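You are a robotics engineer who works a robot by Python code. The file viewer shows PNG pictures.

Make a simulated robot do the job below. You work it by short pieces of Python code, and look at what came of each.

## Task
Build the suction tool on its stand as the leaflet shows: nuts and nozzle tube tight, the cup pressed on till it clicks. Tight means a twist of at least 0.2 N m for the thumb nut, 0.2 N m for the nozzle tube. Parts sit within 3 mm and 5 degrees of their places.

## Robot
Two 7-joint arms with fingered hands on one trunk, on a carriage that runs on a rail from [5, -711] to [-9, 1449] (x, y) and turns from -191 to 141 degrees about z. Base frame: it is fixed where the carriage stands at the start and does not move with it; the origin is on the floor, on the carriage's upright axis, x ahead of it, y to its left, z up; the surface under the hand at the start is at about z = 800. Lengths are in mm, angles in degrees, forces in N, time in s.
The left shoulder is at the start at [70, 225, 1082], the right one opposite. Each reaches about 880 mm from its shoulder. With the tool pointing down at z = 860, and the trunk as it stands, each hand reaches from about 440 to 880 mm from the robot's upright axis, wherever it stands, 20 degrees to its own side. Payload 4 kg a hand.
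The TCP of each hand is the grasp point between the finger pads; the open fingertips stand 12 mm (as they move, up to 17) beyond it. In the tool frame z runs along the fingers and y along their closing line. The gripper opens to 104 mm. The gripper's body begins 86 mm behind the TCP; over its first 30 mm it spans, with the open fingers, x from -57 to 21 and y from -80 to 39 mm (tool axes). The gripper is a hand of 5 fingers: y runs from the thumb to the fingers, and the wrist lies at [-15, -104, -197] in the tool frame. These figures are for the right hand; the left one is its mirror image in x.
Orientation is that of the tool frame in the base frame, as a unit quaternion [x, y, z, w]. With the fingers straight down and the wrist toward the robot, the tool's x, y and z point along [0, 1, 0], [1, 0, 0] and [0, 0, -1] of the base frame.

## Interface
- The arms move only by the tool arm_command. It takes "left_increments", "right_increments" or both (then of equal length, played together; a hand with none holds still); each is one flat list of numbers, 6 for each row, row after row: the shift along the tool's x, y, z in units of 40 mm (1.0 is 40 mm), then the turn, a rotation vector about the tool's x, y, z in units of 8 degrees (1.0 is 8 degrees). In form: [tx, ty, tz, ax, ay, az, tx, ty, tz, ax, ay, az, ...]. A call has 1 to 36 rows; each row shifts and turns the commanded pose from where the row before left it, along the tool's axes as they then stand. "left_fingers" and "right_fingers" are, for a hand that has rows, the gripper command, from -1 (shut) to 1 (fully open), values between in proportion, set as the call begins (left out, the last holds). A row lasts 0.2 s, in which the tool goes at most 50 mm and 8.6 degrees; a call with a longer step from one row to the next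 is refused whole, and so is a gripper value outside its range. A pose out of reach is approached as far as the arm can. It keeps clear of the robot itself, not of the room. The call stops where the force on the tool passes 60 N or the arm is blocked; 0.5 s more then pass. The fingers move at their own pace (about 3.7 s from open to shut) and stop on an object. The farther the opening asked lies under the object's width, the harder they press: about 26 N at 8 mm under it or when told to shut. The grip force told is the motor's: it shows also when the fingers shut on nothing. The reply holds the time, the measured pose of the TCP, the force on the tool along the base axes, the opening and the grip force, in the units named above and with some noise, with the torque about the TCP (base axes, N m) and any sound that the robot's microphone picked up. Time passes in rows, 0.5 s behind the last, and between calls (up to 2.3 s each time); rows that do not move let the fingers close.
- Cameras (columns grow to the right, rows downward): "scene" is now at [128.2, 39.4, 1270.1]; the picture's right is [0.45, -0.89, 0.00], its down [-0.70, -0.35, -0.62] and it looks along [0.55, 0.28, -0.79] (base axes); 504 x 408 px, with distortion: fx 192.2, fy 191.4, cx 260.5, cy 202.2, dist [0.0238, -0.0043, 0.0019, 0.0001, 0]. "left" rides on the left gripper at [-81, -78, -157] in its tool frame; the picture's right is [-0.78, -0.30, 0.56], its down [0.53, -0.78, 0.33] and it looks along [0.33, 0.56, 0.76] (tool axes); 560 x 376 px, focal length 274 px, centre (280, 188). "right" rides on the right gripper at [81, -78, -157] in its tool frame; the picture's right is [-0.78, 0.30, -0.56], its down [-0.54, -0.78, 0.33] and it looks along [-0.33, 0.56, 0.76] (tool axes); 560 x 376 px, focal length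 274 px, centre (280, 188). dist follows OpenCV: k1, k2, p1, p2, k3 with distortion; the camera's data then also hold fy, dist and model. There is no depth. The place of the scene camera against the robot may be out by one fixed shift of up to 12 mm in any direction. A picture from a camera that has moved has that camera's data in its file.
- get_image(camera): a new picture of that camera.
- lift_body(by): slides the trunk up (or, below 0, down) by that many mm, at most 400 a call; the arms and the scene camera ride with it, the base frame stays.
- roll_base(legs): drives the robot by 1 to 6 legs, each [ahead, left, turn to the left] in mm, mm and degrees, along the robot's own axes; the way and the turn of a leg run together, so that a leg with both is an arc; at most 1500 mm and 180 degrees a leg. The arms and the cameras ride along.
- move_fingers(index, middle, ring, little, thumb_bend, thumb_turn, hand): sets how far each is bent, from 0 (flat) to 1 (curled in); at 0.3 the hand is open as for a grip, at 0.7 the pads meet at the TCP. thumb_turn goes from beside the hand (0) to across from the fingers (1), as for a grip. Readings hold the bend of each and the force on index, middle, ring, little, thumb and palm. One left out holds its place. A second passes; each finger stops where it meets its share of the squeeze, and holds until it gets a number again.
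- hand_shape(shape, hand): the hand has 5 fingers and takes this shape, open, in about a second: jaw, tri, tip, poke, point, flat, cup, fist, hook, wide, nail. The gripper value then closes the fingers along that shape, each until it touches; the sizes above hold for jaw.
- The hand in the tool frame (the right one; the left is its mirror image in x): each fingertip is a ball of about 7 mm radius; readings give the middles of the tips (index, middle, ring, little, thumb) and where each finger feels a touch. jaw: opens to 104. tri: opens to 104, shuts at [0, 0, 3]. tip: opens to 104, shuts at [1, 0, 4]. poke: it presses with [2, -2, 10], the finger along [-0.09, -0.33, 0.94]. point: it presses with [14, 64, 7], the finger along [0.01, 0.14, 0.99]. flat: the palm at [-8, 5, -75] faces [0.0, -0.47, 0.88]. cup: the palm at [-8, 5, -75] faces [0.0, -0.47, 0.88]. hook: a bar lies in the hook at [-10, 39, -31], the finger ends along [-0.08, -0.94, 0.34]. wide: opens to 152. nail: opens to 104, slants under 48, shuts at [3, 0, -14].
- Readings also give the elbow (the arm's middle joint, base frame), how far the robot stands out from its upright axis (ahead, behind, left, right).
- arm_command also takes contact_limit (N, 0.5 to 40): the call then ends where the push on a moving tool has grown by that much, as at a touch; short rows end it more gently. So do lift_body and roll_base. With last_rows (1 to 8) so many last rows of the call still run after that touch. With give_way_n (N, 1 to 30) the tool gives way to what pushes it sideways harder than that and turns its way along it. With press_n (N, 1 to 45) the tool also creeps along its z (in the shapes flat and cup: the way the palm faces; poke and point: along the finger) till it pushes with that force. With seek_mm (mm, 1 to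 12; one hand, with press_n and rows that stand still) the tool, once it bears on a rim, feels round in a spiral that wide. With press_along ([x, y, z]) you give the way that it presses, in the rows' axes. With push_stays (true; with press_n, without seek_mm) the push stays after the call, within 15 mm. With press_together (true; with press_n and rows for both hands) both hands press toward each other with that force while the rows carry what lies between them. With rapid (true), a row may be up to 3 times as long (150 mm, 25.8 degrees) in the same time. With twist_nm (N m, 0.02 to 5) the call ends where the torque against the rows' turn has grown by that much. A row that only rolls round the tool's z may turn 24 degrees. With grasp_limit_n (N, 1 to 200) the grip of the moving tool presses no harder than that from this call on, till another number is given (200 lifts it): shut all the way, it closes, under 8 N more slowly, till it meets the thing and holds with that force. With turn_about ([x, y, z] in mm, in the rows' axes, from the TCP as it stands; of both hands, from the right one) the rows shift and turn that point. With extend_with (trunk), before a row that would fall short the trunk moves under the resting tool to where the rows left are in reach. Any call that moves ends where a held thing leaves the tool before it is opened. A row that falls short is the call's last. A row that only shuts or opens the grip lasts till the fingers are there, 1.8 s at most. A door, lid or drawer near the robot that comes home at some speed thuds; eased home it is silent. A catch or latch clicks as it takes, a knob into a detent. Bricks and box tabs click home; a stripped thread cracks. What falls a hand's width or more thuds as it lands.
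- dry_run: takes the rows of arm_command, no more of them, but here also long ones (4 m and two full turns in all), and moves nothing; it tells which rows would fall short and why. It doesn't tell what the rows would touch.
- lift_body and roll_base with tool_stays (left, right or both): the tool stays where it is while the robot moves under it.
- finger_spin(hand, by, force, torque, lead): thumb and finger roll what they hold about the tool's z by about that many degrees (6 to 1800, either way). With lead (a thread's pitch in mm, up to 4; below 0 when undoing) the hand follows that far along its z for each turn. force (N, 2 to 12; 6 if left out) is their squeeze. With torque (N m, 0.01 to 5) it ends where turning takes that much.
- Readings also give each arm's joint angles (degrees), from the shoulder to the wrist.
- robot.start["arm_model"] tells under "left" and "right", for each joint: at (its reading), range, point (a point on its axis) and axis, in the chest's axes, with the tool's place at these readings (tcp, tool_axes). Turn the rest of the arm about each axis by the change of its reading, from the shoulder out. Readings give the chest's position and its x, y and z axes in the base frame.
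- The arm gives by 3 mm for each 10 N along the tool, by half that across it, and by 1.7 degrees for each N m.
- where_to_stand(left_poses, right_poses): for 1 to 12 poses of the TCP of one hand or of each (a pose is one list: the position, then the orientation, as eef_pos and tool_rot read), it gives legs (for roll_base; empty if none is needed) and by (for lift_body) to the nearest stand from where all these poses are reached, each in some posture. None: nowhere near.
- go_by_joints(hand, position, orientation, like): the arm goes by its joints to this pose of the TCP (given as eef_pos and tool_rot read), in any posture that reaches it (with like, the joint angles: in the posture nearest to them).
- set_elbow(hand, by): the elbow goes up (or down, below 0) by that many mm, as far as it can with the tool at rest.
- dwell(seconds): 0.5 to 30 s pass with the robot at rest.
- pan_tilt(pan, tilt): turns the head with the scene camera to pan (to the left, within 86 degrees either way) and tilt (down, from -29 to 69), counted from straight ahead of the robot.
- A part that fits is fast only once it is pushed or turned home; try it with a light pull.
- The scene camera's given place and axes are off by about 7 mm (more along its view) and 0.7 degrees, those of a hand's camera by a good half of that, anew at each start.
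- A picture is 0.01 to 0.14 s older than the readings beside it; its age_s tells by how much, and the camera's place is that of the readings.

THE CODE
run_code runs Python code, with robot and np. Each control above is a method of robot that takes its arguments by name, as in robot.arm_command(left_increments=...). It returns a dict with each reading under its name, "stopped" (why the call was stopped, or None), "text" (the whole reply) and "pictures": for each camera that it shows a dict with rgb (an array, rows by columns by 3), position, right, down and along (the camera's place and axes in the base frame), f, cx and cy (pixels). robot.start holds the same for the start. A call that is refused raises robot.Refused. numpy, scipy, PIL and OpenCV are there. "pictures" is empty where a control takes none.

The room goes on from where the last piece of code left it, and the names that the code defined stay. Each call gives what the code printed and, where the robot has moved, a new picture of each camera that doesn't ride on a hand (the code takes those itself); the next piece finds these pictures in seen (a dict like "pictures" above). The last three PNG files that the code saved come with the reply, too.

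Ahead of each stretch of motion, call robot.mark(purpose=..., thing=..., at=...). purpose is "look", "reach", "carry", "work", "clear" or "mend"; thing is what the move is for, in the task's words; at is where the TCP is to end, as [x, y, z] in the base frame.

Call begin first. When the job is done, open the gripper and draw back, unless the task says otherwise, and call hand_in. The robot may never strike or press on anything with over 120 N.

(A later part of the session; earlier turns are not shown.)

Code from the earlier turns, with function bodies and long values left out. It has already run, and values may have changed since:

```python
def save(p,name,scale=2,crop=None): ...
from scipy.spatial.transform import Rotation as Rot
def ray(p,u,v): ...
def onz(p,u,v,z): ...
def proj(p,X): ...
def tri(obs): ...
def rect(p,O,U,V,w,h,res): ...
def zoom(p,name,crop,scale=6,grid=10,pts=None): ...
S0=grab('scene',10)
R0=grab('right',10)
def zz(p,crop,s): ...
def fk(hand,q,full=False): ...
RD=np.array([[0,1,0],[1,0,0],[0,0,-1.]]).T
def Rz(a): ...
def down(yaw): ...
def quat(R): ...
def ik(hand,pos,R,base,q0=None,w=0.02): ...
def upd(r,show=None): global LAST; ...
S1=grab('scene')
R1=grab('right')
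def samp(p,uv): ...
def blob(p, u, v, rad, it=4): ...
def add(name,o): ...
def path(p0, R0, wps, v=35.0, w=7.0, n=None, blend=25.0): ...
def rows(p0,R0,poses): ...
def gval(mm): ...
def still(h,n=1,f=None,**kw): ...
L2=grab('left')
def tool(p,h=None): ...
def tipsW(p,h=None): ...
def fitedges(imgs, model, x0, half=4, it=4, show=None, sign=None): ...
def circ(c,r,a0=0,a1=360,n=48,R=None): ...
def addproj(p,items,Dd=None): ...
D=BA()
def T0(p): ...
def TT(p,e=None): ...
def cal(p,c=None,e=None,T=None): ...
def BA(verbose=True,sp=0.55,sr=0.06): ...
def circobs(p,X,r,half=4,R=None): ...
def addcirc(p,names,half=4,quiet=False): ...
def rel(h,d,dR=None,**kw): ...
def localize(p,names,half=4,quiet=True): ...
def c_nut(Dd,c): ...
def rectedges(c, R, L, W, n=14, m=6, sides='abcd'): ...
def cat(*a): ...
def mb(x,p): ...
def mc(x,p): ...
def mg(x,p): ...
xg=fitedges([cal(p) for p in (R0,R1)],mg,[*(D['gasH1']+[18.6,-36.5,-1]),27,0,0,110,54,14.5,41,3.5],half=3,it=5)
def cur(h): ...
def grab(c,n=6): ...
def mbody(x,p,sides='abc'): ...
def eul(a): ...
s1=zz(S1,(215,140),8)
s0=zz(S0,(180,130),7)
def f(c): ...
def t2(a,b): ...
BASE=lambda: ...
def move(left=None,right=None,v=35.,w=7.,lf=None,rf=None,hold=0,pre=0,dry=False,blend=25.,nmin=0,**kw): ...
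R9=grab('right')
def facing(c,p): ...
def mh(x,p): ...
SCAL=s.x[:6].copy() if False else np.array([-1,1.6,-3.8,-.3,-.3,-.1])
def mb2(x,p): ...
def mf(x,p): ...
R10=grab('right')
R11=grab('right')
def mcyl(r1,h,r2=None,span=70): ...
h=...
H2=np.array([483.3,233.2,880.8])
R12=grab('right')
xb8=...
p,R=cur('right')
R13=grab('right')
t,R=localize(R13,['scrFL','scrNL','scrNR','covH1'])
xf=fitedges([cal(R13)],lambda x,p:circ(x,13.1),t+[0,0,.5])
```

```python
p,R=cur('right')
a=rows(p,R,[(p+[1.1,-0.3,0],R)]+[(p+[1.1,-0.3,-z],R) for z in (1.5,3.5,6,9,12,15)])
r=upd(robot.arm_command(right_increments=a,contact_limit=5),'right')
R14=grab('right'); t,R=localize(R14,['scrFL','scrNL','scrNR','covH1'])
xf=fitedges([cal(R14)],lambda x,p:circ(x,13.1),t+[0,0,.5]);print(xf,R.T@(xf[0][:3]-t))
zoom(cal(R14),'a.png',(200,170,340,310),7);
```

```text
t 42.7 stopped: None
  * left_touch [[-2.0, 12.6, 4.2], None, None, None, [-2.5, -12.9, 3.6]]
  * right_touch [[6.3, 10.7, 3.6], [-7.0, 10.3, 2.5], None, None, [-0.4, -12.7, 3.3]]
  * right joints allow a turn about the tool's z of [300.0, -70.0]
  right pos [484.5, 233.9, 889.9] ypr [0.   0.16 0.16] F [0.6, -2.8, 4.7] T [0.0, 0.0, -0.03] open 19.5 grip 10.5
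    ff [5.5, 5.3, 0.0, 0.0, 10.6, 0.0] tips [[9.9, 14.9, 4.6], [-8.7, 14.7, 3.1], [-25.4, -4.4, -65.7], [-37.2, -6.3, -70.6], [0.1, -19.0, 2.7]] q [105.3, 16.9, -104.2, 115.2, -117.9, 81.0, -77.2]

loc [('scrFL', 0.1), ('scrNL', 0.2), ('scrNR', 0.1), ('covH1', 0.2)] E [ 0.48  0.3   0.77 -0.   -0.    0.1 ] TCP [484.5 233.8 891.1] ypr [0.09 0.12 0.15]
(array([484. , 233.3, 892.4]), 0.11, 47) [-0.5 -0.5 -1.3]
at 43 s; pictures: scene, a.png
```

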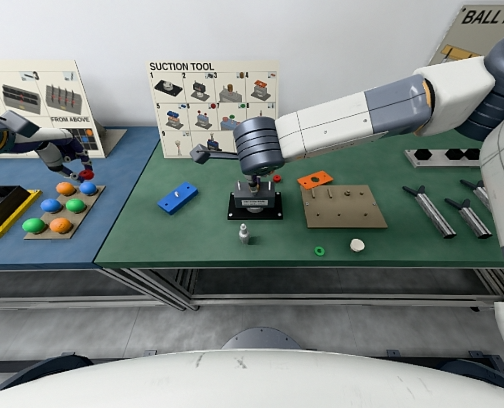

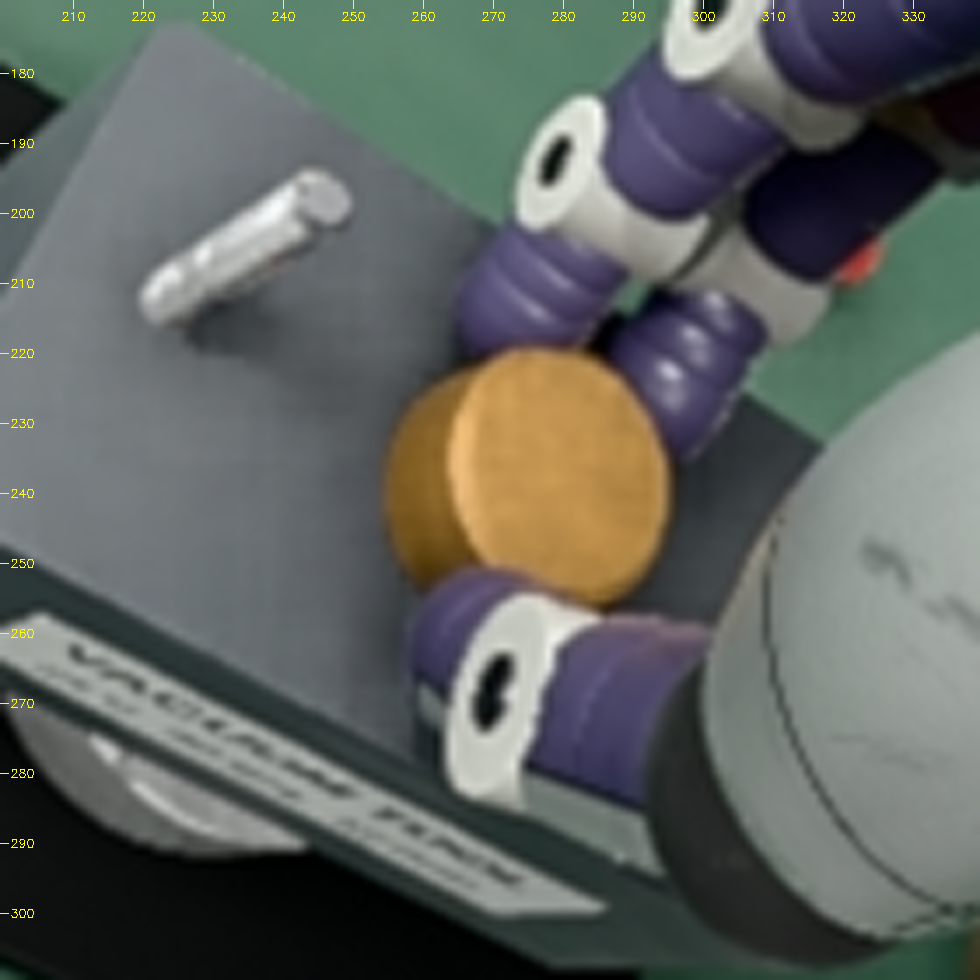

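```python
robot.mark(purpose='clear',thing='filter',at=[486,231,935])
r=rel('right',[1,-1,46],rf=36,pre=1,v=30)
R15=grab('right')
robot.mark(purpose='reach',thing='gasket',at=[608,45,814])
w=[([560,120,925],down(17)),([607.8,45.2,842],down(27.6))]
move(right=w,dry=True)
r=move(right=w,rf=25)
R16=grab('right')
save(R15,'a.png',2);save(R16,'b.png',2)
```

```text
t 45.4 stopped: None
  * left_touch [[-2.2, 12.2, 4.3], None, None, None, [-1.5, -13.0, 3.4]]
  * right joints allow a turn about the tool's z of [300.0, -60.0]
  right pos [485.6, 231.8, 932.9] ypr [0.08 0.16 0.  ] F [-0.1, 0.0, -0.5] T [0.0, 0.0, 0.02] open 36.7 grip 0.1
    ff [0.0, 0.1, 0.0, 0.0, 0.1, 0.0] tips [[9.0, 25.3, 3.6], [-8.6, 25.0, 4.2], [-25.4, -7.5, -56.9], [-35.5, -8.1, -62.0], [-0.5, -25.4, 2.8]] q [109.1, 18.0, -100.5, 114.4, -112.2, 82.6, -81.0]
9 rows; every row is in reach
t 47.7 stopped: None
  * left_touch [[-1.6, 11.7, 3.5], None, None, None, [-1.2, -13.2, 3.5]]
  * right joints allow a turn about the tool's z of [340.0, -10.0]
  right pos [608.6, 45.6, 842.6] ypr [27.48  0.04 -0.16] F [-0.4, -0.3, -0.2] T [-0.02, -0.01, 0.0] open 25.2 grip 0.1
    ff [0.0, 0.0, 0.0, 0.1, 0.1, 0.0] tips [[9.1, 18.6, 4.2], [-8.8, 20.3, 4.2], [-25.4, -7.5, -56.9], [-37.5, -7.7, -62.1], [0.3, -19.4, 3.0]] q [97.4, 46.6, -107.6, 99.4, -107.4, 44.4, -145.9]
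at 48 s; pictures: scene, a.png, b.png
```

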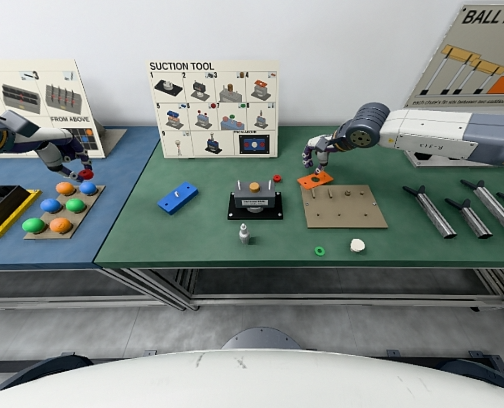

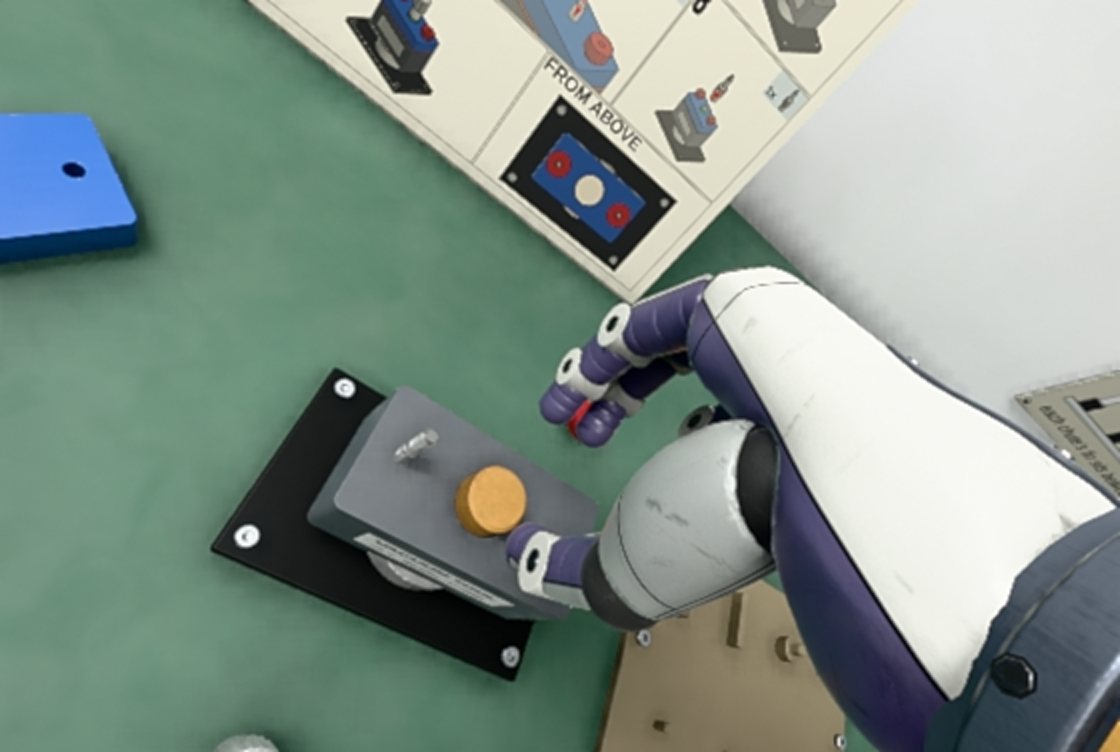

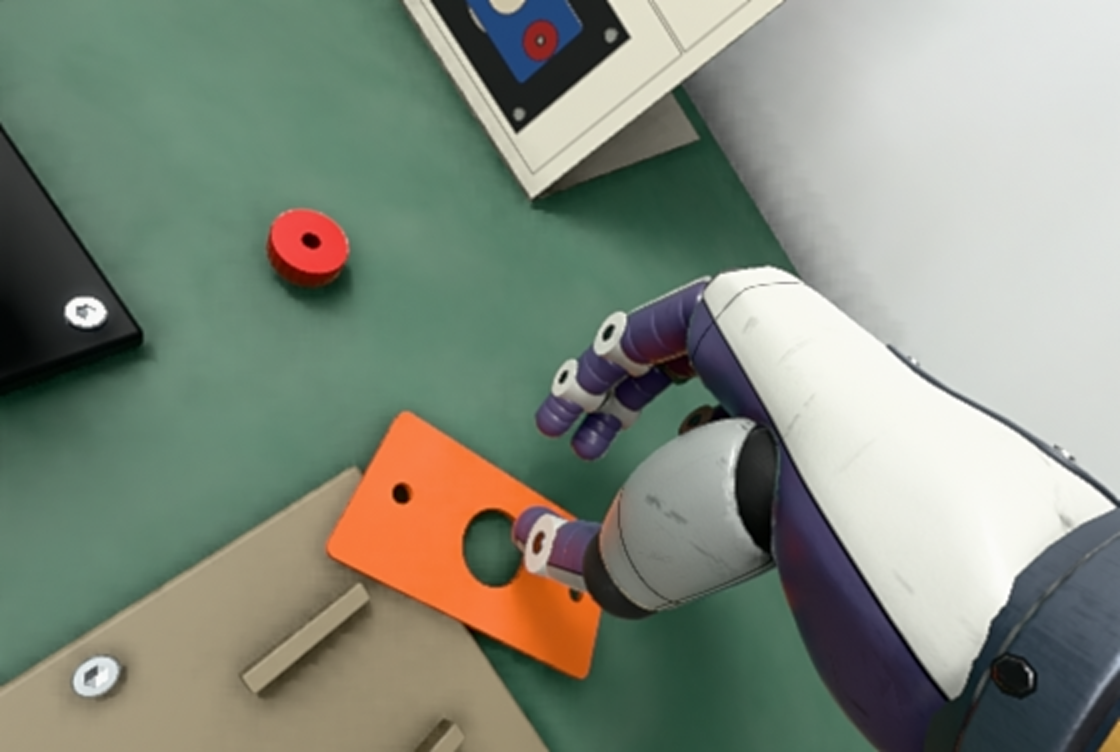

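```python
addcirc(R16,['scrFR','nut2','gasH1']); addcirc(R15,['scrFL','scrNL','scrNR','covH1'])
D.update(BA(False)); print({k:D[k] for k in('hole2','flange','scrFL','nut2','covH1','gasH1')},R16['E'])
print('filter top',fitedges([cal(R15)],lambda x,p:circ([*D['hole2'][:2],x[0]],x[1]),[891,13]))
xg=fitedges([cal(p) for p in (R0,R1,R9,R16)],mg,xg[0],half=2,it=4);print('gasket',np.array2string(xg[0],precision=2),xg[1:])
GD=xg[0][6:].copy()
mg6=lambda x,p: mg(np.r_[x,GD],p)
xg6=fitedges([cal(R16)],mg6,xg[0][:6],half=2);t,R=TT(R16);print(xg6,R.T@(xg6[0][:3]-t),t)
zoom(cal(R16),'a.png',(150,190,330,350),6,pts=mg6(xg6[0],None)[0]);
```

```text
scrFR [ 0.4 -0.6  4.4] 0.1; nut2 [ 0.2 -0.8  3. ] 0.09; gasH1 [ 0.2 -1.   3.4] 0.09; 
scrFL [-0.5 -0.5  4.8] 0.02; scrNL [-0.6 -0.4  4.5] 0.08; scrNR [-0.5 -0.6  4.7] 0.11; covH1 [-0.5 -0.3  3.6] 0.02; 
left [1.26 2.58 1.38 0.1  0.16 0.12] [0.76 0.7  1.06 0.09 0.08 0.07]
right [-0.86 -0.29 -2.26 -0.22  0.01 -0.61] [0.86 0.68 1.01 0.08 0.09 0.07]
scene [-0. -0. -0. -0. -0.  0.] [ 8.   8.  10.   0.6  0.6  0.6]
{'hole2': array([483.6, 233. , 880.9]), 'flange': array([483.5, 232.6, 832.7]), 'scrFL': array([523. , 303. , 816.6]), 'nut2': array([591. , 162.9, 819. ]), 'covH1': array([542.5, 445.7, 822.6]), 'gasH1': array([570.5,  71.1, 813. ])} [-0.   0.4 -0.   0.  -0.   0. ]
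filter top (array([892.6,  13.1]), 0.2, 47)
gasket [589.37  34.71 811.13  27.49   5.72   2.58 110.7   56.89  13.93  41.01   3.34] (0.11, 594)
(array([589.3,  34.6, 810.9,  27.3,   5.8,   2.2]), 0.11, 148) [ -1.7 -22.7  31.4] [608.7  46.7 842.3]
at 48 s; pictures: a.png
```

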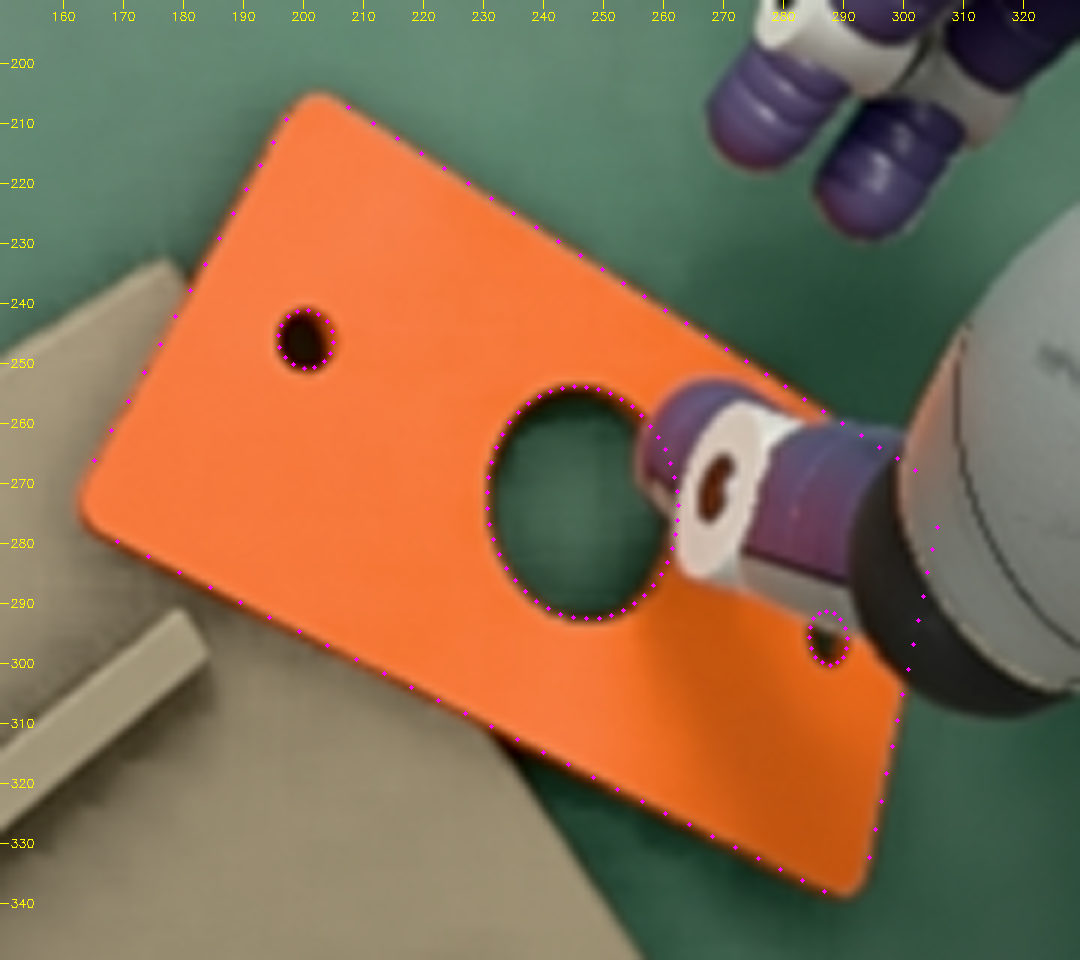

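```python
p,R=cur('right'); d=R@[-1.7,-1.2,0]
r=move(right=[(p+d+[0,0,-10],R),(p+d+[0,0,-32],R)],v=4,blend=3,contact_limit=2.5)
R17=grab('right'); t,R=localize(R17,['scrFR','nut2'])
xg6=fitedges([cal(R17)],mg6,xg6[0],half=2);print(xg6,R.T@(xg6[0][:3]-t),t)
zoom(cal(R17),'a.png',(150,170,350,350),5,pts=np.r_[tipsW(R17),mg6(xg6[0],None)[0]]);
```

```text
t 50.6 stopped: stopped in row 10 (right hand): the force on the tool changed by as much as was asked; the commanded pose now lies on the row's line, as far along as the tool got
  * left_touch [[-0.8, 12.1, 4.0], None, None, None, [-1.4, -12.5, 2.9]]
  * right_touch [None, None, None, None, [2.7, -23.8, 11.0]]
  * right joints allow a turn about the tool's z of [340.0, -10.0]
  * stopped in row 10 (right hand) the force on the tool changed by as much as was asked; the commanded pose now lies on the row's line, as far along as the tool got
  right pos [608.1, 42.5, 812.8] ypr [27.48  0.04 -0.16] F [0.5, 0.4, 0.5] T [-0.03, 0.03, 0.01] open 25.8 grip 0.1
    ff [0.0, 0.0, 0.0, 0.0, 0.5, 0.1] tips [[9.1, 18.6, 4.2], [-8.8, 20.3, 4.2], [-25.4, -7.5, -56.9], [-37.5, -7.7, -62.1], [0.3, -19.4, 3.0]] q [94.2, 46.5, -108.4, 98.6, -110.9, 41.9, -144.6]

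loc [('scrFR', 0.1), ('nut2', 0.1)] E [ 0.2  -0.13 -0.29 -0.01 -0.01  0.01] TCP [607.8  43.1 812.9] ypr [27.58 -0.01 -0.11]
(array([589.2,  34.4, 811.2,  27.3,   5.6,   2.2]), 0.18, 126) [  0.9 -20.5   1.7] [607.8  43.1 812.9]
at 51 s; pictures: scene, a.png
```

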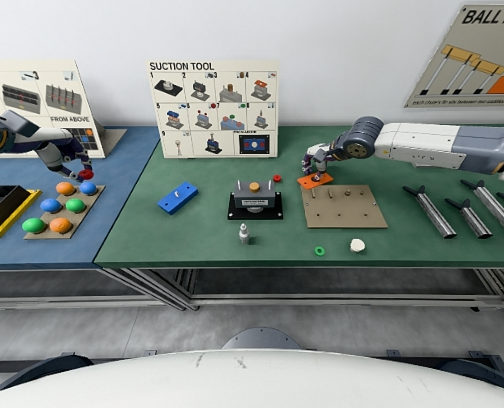

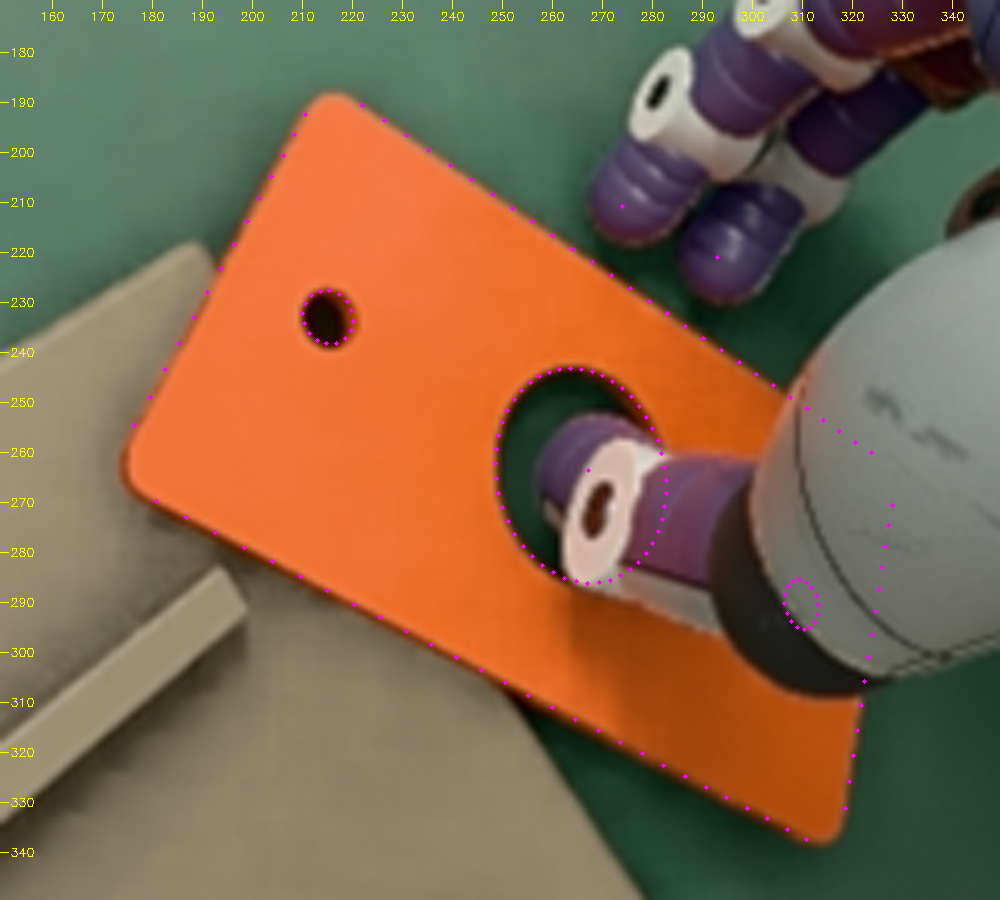

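```python
r=still('right',2,f=0,grasp_limit_n=6,press_n=2.5)
R18=grab('right'); t,R=localize(R18,['scrFR','nut2'])
xg6=fitedges([cal(R18)],mg6,xg6[0],half=4);print(xg6,R.T@(xg6[0][:3]-t),t)
zoom(cal(R18),'a.png',(150,170,350,350),5,pts=np.r_[tipsW(R18),mg6(xg6[0],None)[0]]);
```

```text
t 52.5 stopped: None
  * left_mean force [-0.05, 0.07, -0.54]
  * left_touch [[-1.5, 12.0, 4.6], None, None, None, [-1.6, -13.5, 2.5]]
  * right_mean force [-0.25, -0.96, 2.6]
  * right_touch [[9.6, 3.3, 8.5], [-6.5, 6.0, 9.9], None, None, [0.0, -5.8, 4.8]]
  * right joints allow a turn about the tool's z of [340.0, -10.0]
  right pos [608.0, 42.1, 813.2] ypr [27.48 -0.08 -0.35] F [0.0, -1.5, 2.6] T [0.02, 0.0, -0.01] open 7.8 grip 5.4
    ff [1.1, 3.7, 0.1, 0.0, 4.7, 0.1] tips [[8.2, 7.0, 3.3], [-8.2, 9.2, 3.5], [-25.3, -5.7, -63.9], [-35.9, -7.3, -69.0], [-0.6, -11.0, 1.7]] q [94.2, 46.6, -108.3, 98.7, -111.0, 41.8, -144.5]

loc [('scrFR', 0.1), ('nut2', 0.1)] E [ 0.16 -0.02 -0.2  -0.   -0.    0.  ] TCP [607.8  42.8 813.5] ypr [27.58 -0.12 -0.2 ]
(array([582.8,  37.1, 823.7,  30.2,  10.5,  13.6]), 0.22, 61) [  6.5 -24.7 -10.3] [607.8  42.8 813.5]
at 53 s; pictures: scene, a.png
```

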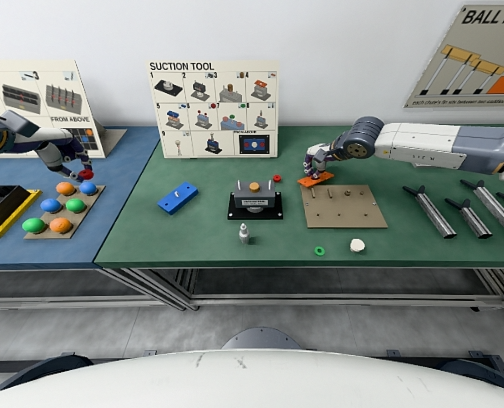

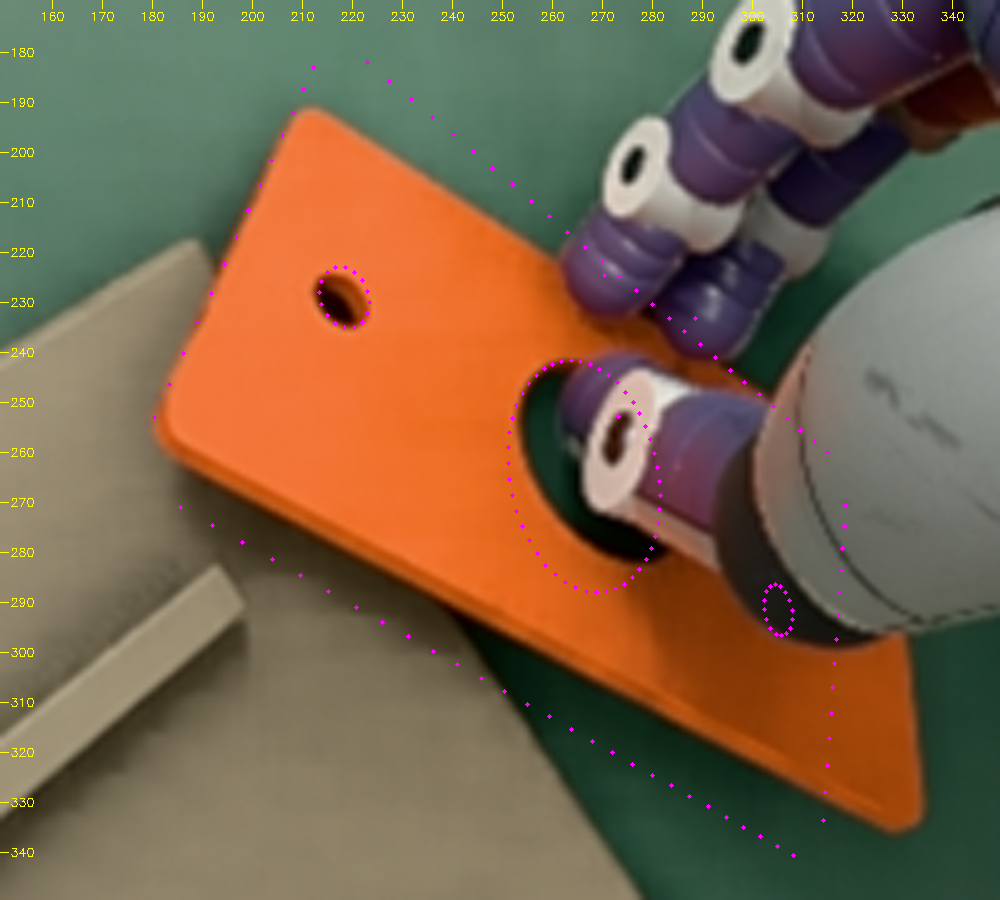

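```python
robot.mark(purpose='mend',thing='gasket',at=[592,36,842])
p,R=cur('right')
r=move(right=[(p+[0,0,17],R),(p+R@[0,-18,0]+[0,0,29],R)],rf=24,pre=2,v=12,blend=3,grasp_limit_n=200)
upd(robot.hand_shape(shape='nail',hand='right'),'right')
R19=grab('right'); t,R=localize(R19,['scrFR','nut2'])
zoom(cal(R19),'a.png',(130,130,380,376),4,pts=np.r_[tipsW(R19),mg6(xg[0][:6],None)[0]]);
```

```text
t 55.0 stopped: None
  * left_touch [[-0.8, 11.5, 3.5], None, None, None, [-1.1, -13.5, 3.5]]
  * right joints allow a turn about the tool's z of [340.0, -10.0]
  right pos [592.3, 35.1, 838.8] ypr [27.48 -0.02 -0.26] F [0.2, 0.2, -0.1] T [0.02, 0.0, 0.0] open 23.9 grip 0.1
    ff [0.0, 0.1, 0.0, 0.0, 0.0, 0.0] tips [[9.7, 19.4, 3.9], [-8.1, 18.5, 3.9], [-24.7, -7.3, -54.5], [-35.8, -8.4, -61.6], [0.0, -21.5, 2.4]] q [97.0, 49.9, -107.3, 103.0, -109.1, 44.8, -145.1]
t 55.9 stopped: None
  * left_touch [[-0.1, 12.1, 3.9], None, None, None, [-0.3, -13.5, 3.3]]
  right pos [592.3, 35.1, 838.6] ypr [27.48 -0.02 -0.26] F [-0.1, -0.6, 0.6] T [-0.01, 0.04, 0.01] open 92.7 grip 0.0
    ff [0.1, 0.0, 0.1, 0.0, 0.1, 0.1] tips [[0.7, 58.1, 1.9], [-9.4, -2.8, -42.8], [-24.7, -7.3, -54.5], [-35.8, -8.4, -61.6], [0.5, -59.5, 1.5]] q [97.0, 49.9, -107.3, 103.0, -109.1, 44.8, -145.2]

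loc [('scrFR', 0.1), ('nut2', 0.1)] E [ 0.    0.36  0.4   0.01  0.   -0.  ] TCP [592.9  34.9 839.9] ypr [27.53 -0.07 -0.17]
at 56 s; pictures: scene, a.png
```

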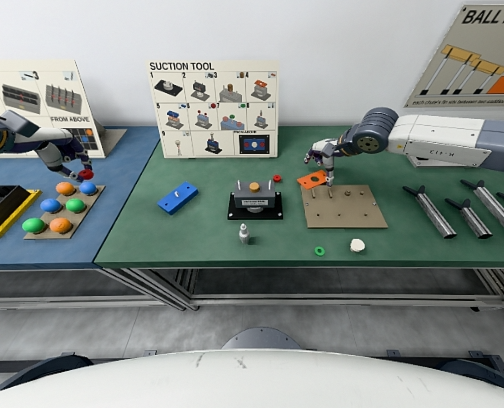

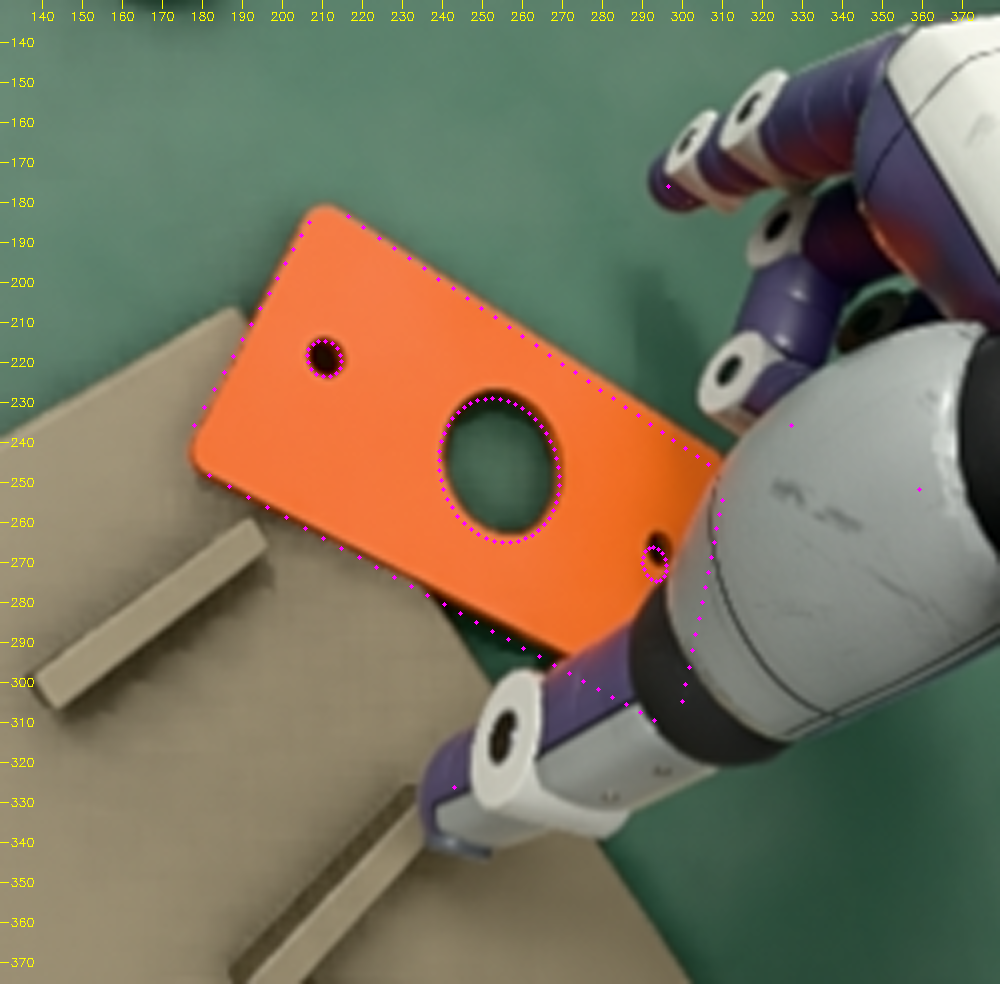

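```python
robot.mark(purpose='reach',thing='gasket',at=[590,35,810])
r=still('right',1,f=64)
R20=grab('right'); t,R=localize(R20,['scrFR','nut2'])
xg6=fitedges([cal(R19),cal(R20)],mg6,xg[0][:6]+[1,.5,0,1.5,0,0],half=2);print(xg6,R.T@(xg6[0][:3]-t),t)
print('tray corner',tri([(cal(R19),188,205.7),(cal(R16),177,232.5),(cal(L2),479,55),(cal(R0),35.5,278.5)]))
print('tray corner2',tri([(cal(R0),195,341.5),(cal(S0,SCAL),*s0(1436,592)[1:]),(cal(S1,SCAL),*s1(1226,360)[1:])]), onz(cal(R19),302,375,810.8))
print('rib2 end',tri([(cal(R16),222,358.5),(cal(R0),93,322.5),(cal(R19),236,327)]))
zoom(cal(R20),'a.png',(200,140,380,340),6,pts=tipsW(R20));
```

```text
t 57.4 stopped: None
  * left_mean force [0.0, -0.15, 0.0]
  * left_touch [[-0.8, 12.2, 3.6], None, None, None, [-1.3, -13.1, 2.8]]
  * right_mean force [0.09, -0.07, 0.02]
  * right joints allow a turn about the tool's z of [340.0, -10.0]
  right pos [592.2, 35.1, 838.5] ypr [27.48 -0.02 -0.26] F [-0.5, -0.5, 0.0] T [-0.01, 0.01, 0.01] open 64.9 grip 0.0
    ff [0.0, 0.0, 0.0, 0.0, 0.1, 0.0] tips [[0.2, 36.3, -2.0], [-8.6, -3.5, -49.0], [-25.4, -7.0, -55.8], [-36.1, -8.3, -62.0], [0.6, -38.0, 0.3]] q [97.0, 49.9, -107.4, 103.0, -109.1, 44.8, -145.2]

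loc [('scrFR', 0.1), ('nut2', 0.1)] E [ 0.01  0.33  0.39  0.01  0.   -0.  ] TCP [592.8  34.9 839.8] ypr [27.53 -0.07 -0.17]
(array([591.2,  35.6, 811. ,  29.5,   5.3,   2.5]), 0.1, 293) [ 1.5 -1.1 28.8] [592.8  34.9 839.8]
tray corner (array([563.4,  87.8, 810.4]), [0.2, 0.2, 0.4, 0.0])
tray corner2 (array([ 564.8, -132.1,  809.6]), [0.5, 0.2, 0.7]) [564.1 -60.4 810.8]
rib2 end (array([542.6,   4.2, 814.7]), [1.4, 0.5, 1.6])
at 57 s; pictures: scene, a.png
```

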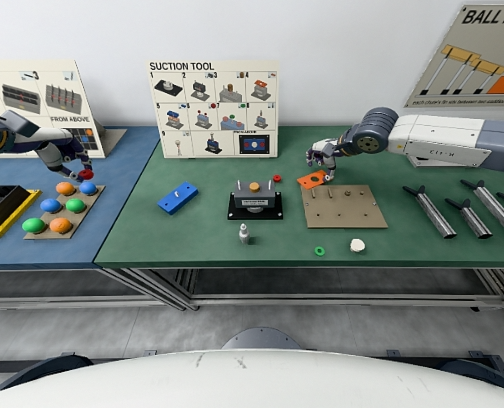

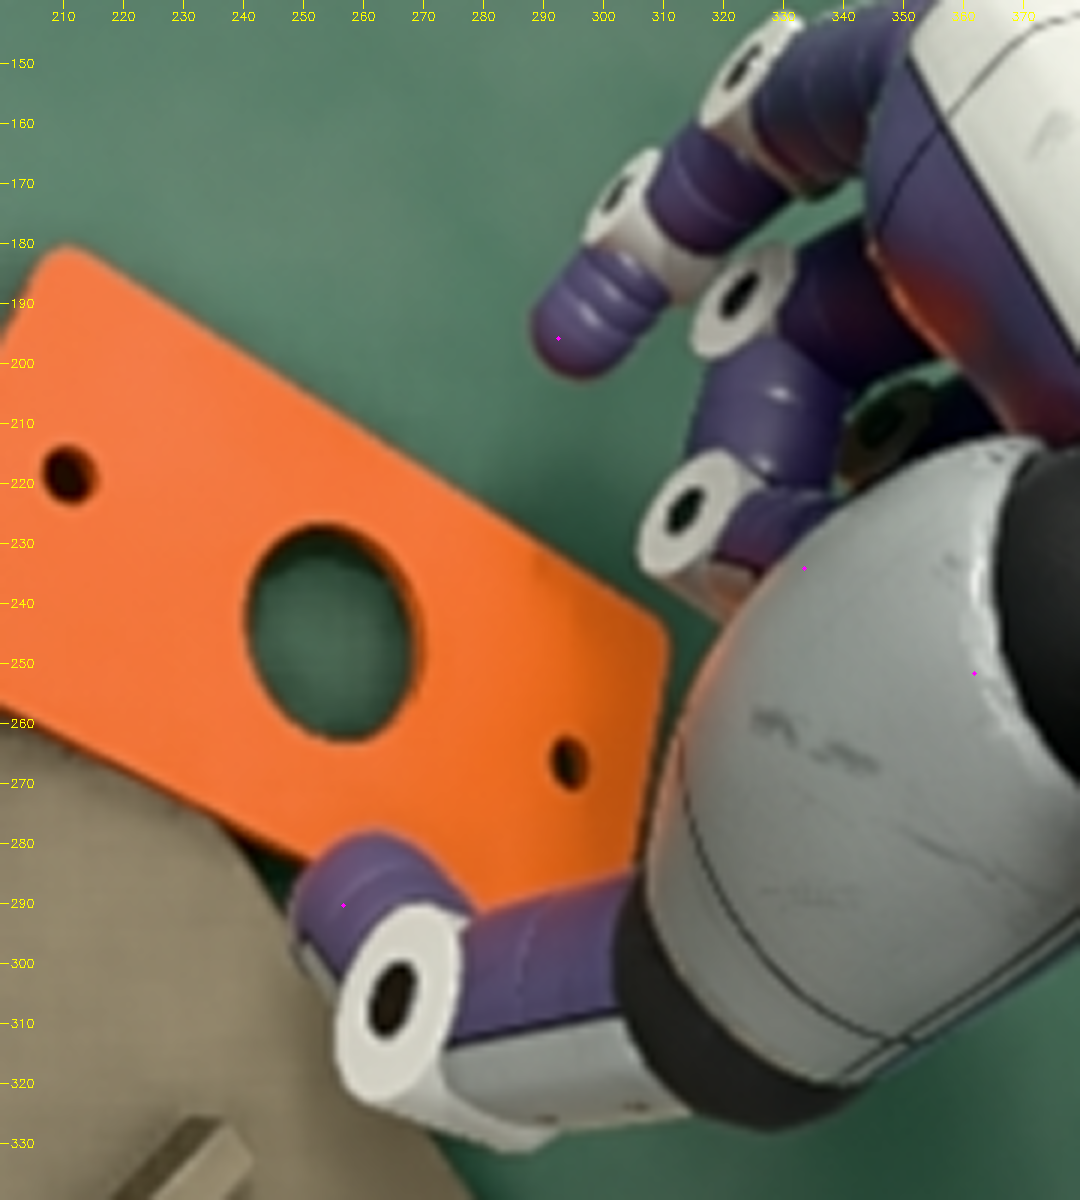

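```python
G=xg6[0][:3]; ex=Rz(29.5)[:,0]; ey=Rz(29.5)[:,1]
Rg=eul([29.5,6,1.5])@RD
mid=G+2*ex-16*ey; mid[2]=813.5
tg=mid-Rg@[.4,-.85,-.85]+[0,1,0]; print(tg)
r=move(right=[(tg+[0,0,14],Rg),(tg+[0,0,-5],Rg)],v=4,w=2,blend=3,contact_limit=2.5)
R21=grab('right'); t,R=localize(R21,['scrFR','nut2'])
xg6=fitedges([cal(R21)],mg6,xg6[0],half=2);print(xg6,R.T@(xg6[0][:3]-t),t); print(tipsW(R21)[[0,4]])
zoom(cal(R21),'a.png',(140,140,360,340),5,pts=np.r_[tipsW(R21),mg6(xg6[0],None)[0]]);
```

```text
[601.6  23.7 812.6]
t 60.2 stopped: stopped in row 11 (right hand): the force on the tool changed by as much as was asked; the commanded pose now lies on the row's line, as far along as the tool got
  * left_touch [[-1.0, 12.1, 3.5], None, None, None, [-0.7, -13.8, 2.9]]
  * right_touch [[2.5, 40.0, 5.8], None, None, None, None]
  * right joints allow a turn about the tool's z of [180.0, 0.0]
  * stopped in row 11 (right hand) the force on the tool changed by as much as was asked; the commanded pose now lies on the row's line, as far along as the tool got
  right pos [601.5, 24.1, 809.9] ypr [29.85  5.78  1.29] F [-1.1, -0.4, 0.3] T [0.0, 0.02, -0.03] open 63.6 grip 0.0
    ff [0.4, 0.0, 0.0, 0.0, 0.1, 0.1] tips [[-0.8, 39.0, -1.9], [-9.6, -4.2, -47.2], [-23.9, -7.5, -54.4], [-36.1, -8.3, -62.0], [0.2, -40.0, -2.6]] q [94.4, 47.1, -107.6, 94.9, -99.0, 45.5, -157.0]

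loc [('scrFR', 0.1), ('nut2', 0.1)] E [-0.58  0.04  0.19  0.01  0.    0.01] TCP [600.8  23.  810.8] ypr [29.86  5.73  1.33]
(array([591.6,  35.7, 810.7,  29.5,   5.2,   2.2]), 0.19, 144) [15.6 -1.7  0.6] [600.8  23.  810.8]
[[635.7  42.8 807.8]
 [567.1   4.5 816.5]]
at 60 s; pictures: scene, a.png
```

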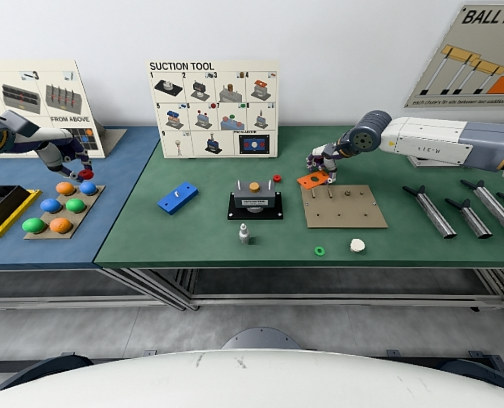

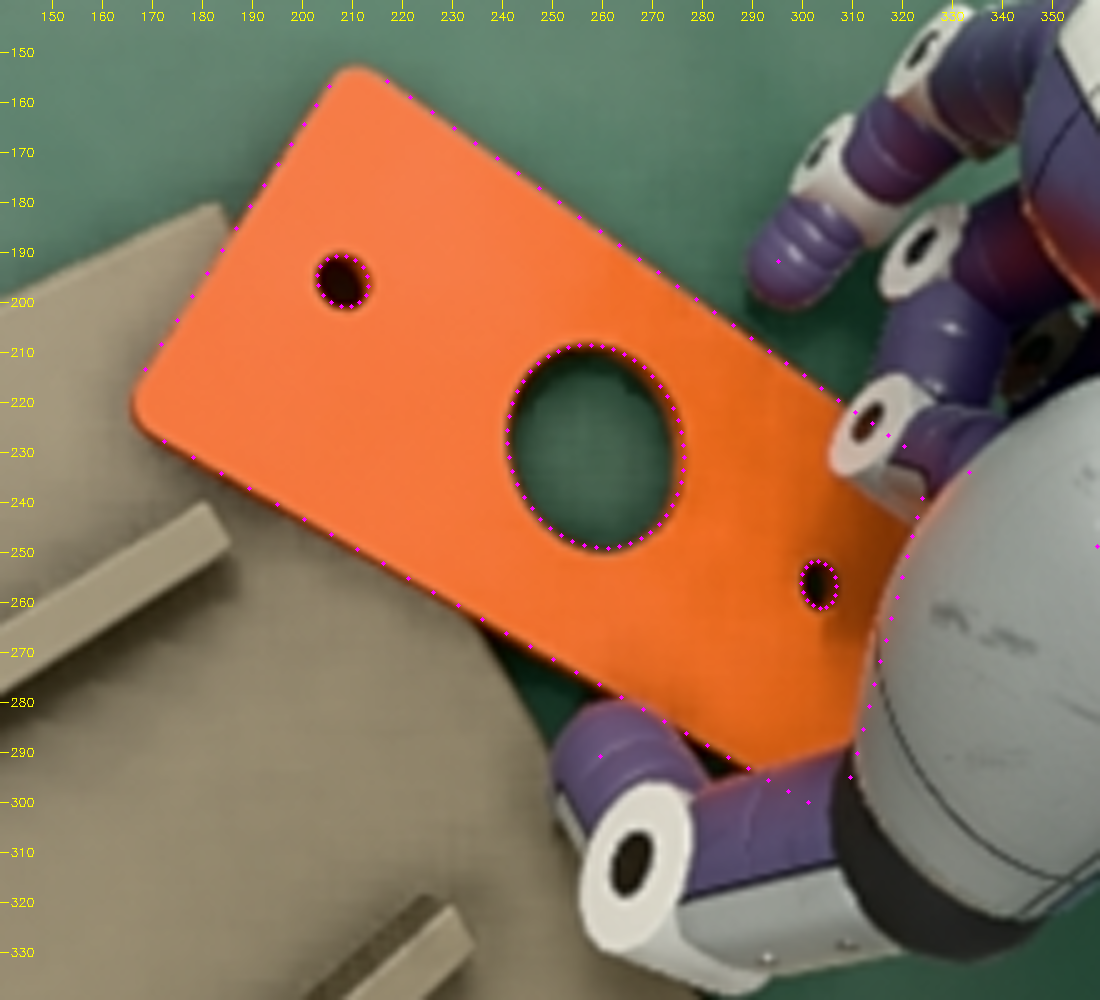

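```python
p,R=cur('right'); piv=p+R@[2.5,40,5.8]
R2_=Rot.from_rotvec(-2.5*ey,degrees=True).as_matrix()@R
r=move(right=[(piv-R2_@[2.5,40,5.8]+[0,0,-.5],R2_)],hold=2,press_n=3)
R22=grab('right'); t,R=localize(R22,['scrFR','nut2'])
xg6=fitedges([cal(R22)],mg6,xg6[0],half=2);print(xg6,R.T@(xg6[0][:3]-t),t); print(tipsW(R22)[[0,4]])
```

```text
t 61.4 stopped: None
  * left_mean force [0.16, 0.13, -0.06]
  * left_touch [[-0.8, 12.3, 3.9], None, None, None, [-1.2, -12.7, 3.1]]
  * right_mean force [0.3, 0.19, 6.12]
  * right_touch [None, None, None, None, [1.6, -41.4, 6.2]]
  * right joints allow a turn about the tool's z of [340.0, 0.0]
  right pos [601.9, 23.4, 811.6] ypr [29.74  3.59  1.63] F [1.1, 0.3, 5.1] T [-0.14, 0.2, 0.02] open 64.2 grip 0.2
    ff [0.0, 0.1, 0.1, 0.0, 5.9, 0.0] tips [[-0.8, 39.0, -1.9], [-9.6, -4.2, -47.2], [-23.9, -7.5, -54.4], [-36.1, -8.3, -62.0], [0.7, -38.5, -3.0]] q [93.9, 48.3, -107.3, 96.2, -100.6, 43.5, -156.0]

loc [('scrFR', 0.0), ('nut2', 0.1)] E [-1.03  0.38 -0.01 -0.   -0.    0.02] TCP [600.7  23.5 812.4] ypr [29.79  3.62  1.69]
(array([591.4,  35.5, 811.4,  29.5,   5.4,   2.2]), 0.2, 145) [15.1 -2.   1.6] [600.7  23.5 812.4]
[[636.2  42.  811. ]
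 [568.4   5.  817. ]]
at 61 s; pictures: scene
```

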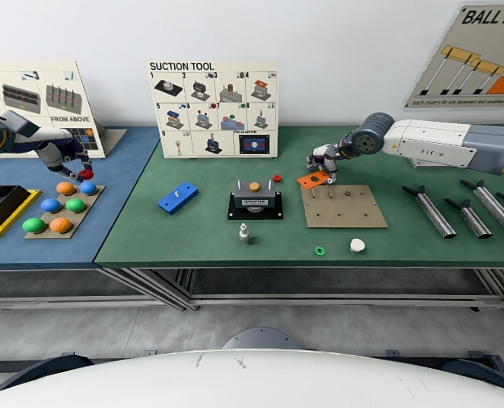

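```python
r=rel('right',5*ex+[0,0,-1],v=3,hold=3,press_n=3)
R23=grab('right'); t,R=localize(R23,['scrFR','nut2'])
xg6=fitedges([cal(R23)],mg6,xg6[0],half=4);print(xg6,R.T@(xg6[0][:3]-t),t); print(tipsW(R23)[[0,4]])
zoom(cal(R23),'a.png',(140,140,360,340),5,pts=np.r_[tipsW(R23),mg6(xg6[0],None)[0]]);
```

```text
t 63.0 stopped: None
  * left_mean force [0.08, 0.08, -0.1]
  * left_touch [[-1.1, 12.1, 4.8], None, None, None, [-1.0, -12.3, 3.5]]
  * right_mean force [0.24, -0.18, 1.83]
  * right_touch [None, None, None, None, [3.5, -40.5, 4.0]]
  * right joints allow a turn about the tool's z of [200.0, 0.0]
  right pos [605.5, 24.5, 808.8] ypr [29.74  3.5   1.68] F [0.7, -0.2, 0.5] T [-0.02, 0.08, 0.01] open 64.2 grip 0.1
    ff [0.0, 0.1, 0.1, 0.1, 1.8, 0.0] tips [[-0.8, 39.0, -1.9], [-9.6, -4.2, -47.2], [-23.9, -7.5, -54.4], [-36.1, -8.3, -62.0], [0.1, -40.2, -3.6]] q [93.6, 47.7, -107.2, 95.4, -100.5, 43.3, -156.2]

loc [('scrFR', 0.1), ('nut2', 0.1)] E [-1.08  0.25  0.26  0.01  0.    0.  ] TCP [604.2  25.5 810.3] ypr [29.82  3.52  1.75]
(array([591.6,  35.7, 811.2,  29.5,   4.6,   2.8]), 0.2, 143) [15.1 -5.9 -0.1] [604.2  25.5 810.3]
[[639.8  43.1 808.3]
 [570.9   4.7 814.8]]
at 63 s; pictures: scene, a.png
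```

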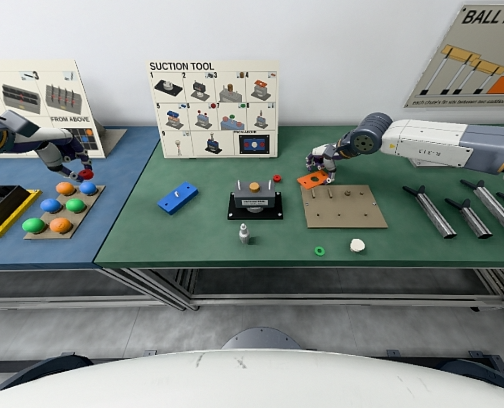

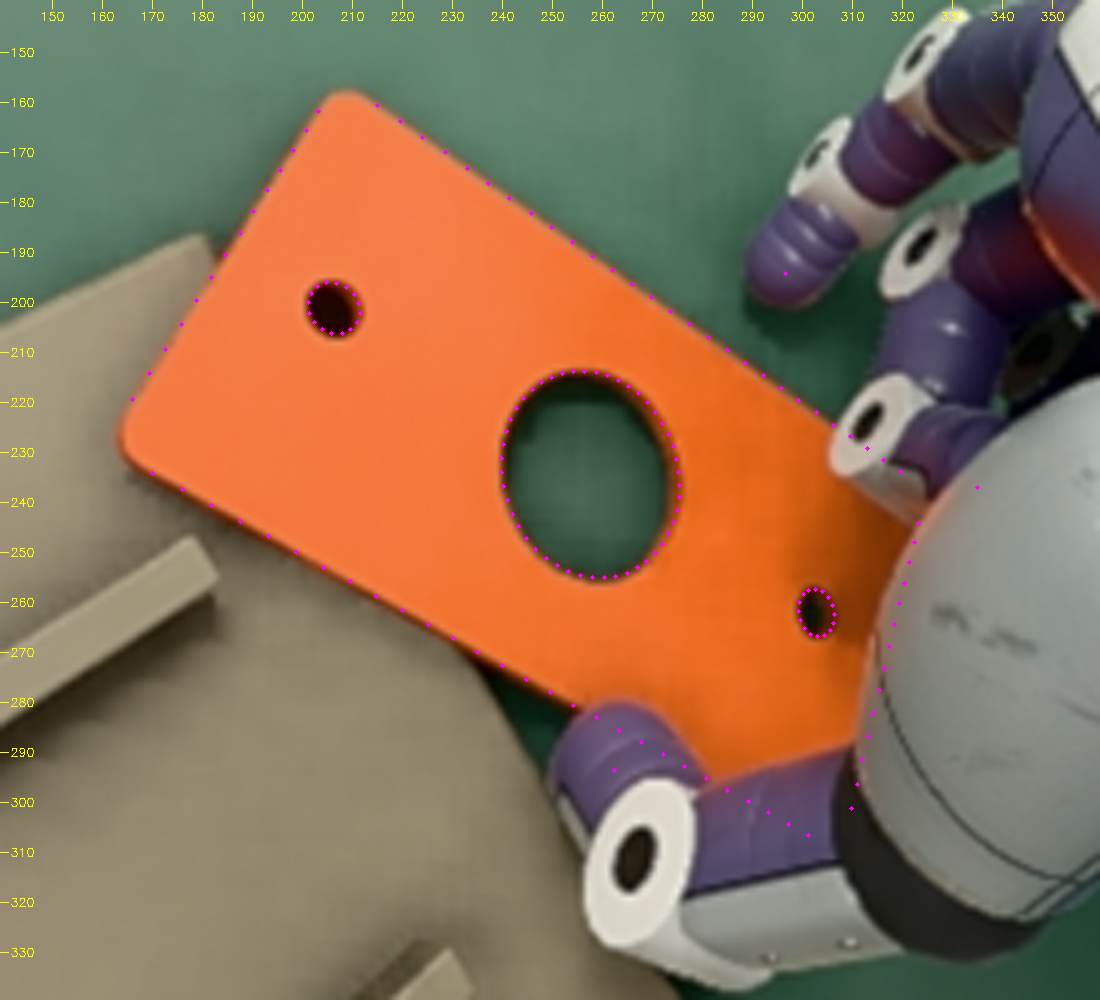

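```python
r=still('right',3,f=0,grasp_limit_n=6,press_n=3)
R24=grab('right'); t,R=localize(R24,['scrFR','nut2'])
xg6=fitedges([cal(R24)],mg6,xg6[0]+[4,2,0,0,0,0],half=5);print(xg6,R.T@(xg6[0][:3]-t),t); print(tipsW(R24)[[0,4]])
zoom(cal(R24),'a.png',(140,140,360,340),5,pts=np.r_[tipsW(R24),mg6(xg6[0],None)[0]]);
```

```text
t 68.4 stopped: None
  * left_mean force [-0.09, 0.0, -0.36]
  * left_touch [[-0.9, 11.9, 3.7], None, None, None, [-0.3, -13.2, 2.2]]
  * right_mean force [0.28, -0.04, -0.11]
  * right joints allow a turn about the tool's z of [200.0, 0.0]
  right pos [604.5, 26.5, 805.8] ypr [29.74  3.5   1.68] F [-0.2, -0.2, -0.2] T [-0.01, -0.05, -0.03] open 0.0 grip 3.3
    ff [0.0, 0.1, 0.1, 0.0, 0.1, 0.1] tips [[5.0, 3.5, -13.7], [-9.5, -4.4, -50.4], [-24.7, -6.7, -58.2], [-36.0, -7.6, -64.4], [3.6, -7.3, -14.9]] q [93.2, 47.6, -107.3, 95.3, -101.0, 42.9, -155.9]

loc [('scrFR', 0.2), ('nut2', 0.2)] E [-0.07 -0.27  0.04  0.   -0.01  0.02] TCP [604.1  25.7 806.2] ypr [29.76  3.47  1.78]
(array([596.2,  40.7, 810.5,  34.8,   4.5,   2.7]), 0.21, 129) [17.1  0.3 -3.7] [604.1  25.7 806.2]
[[606.   32.6 819.4]
 [597.4  26.1 821.2]]
at 68 s; pictures: scene, a.png
```

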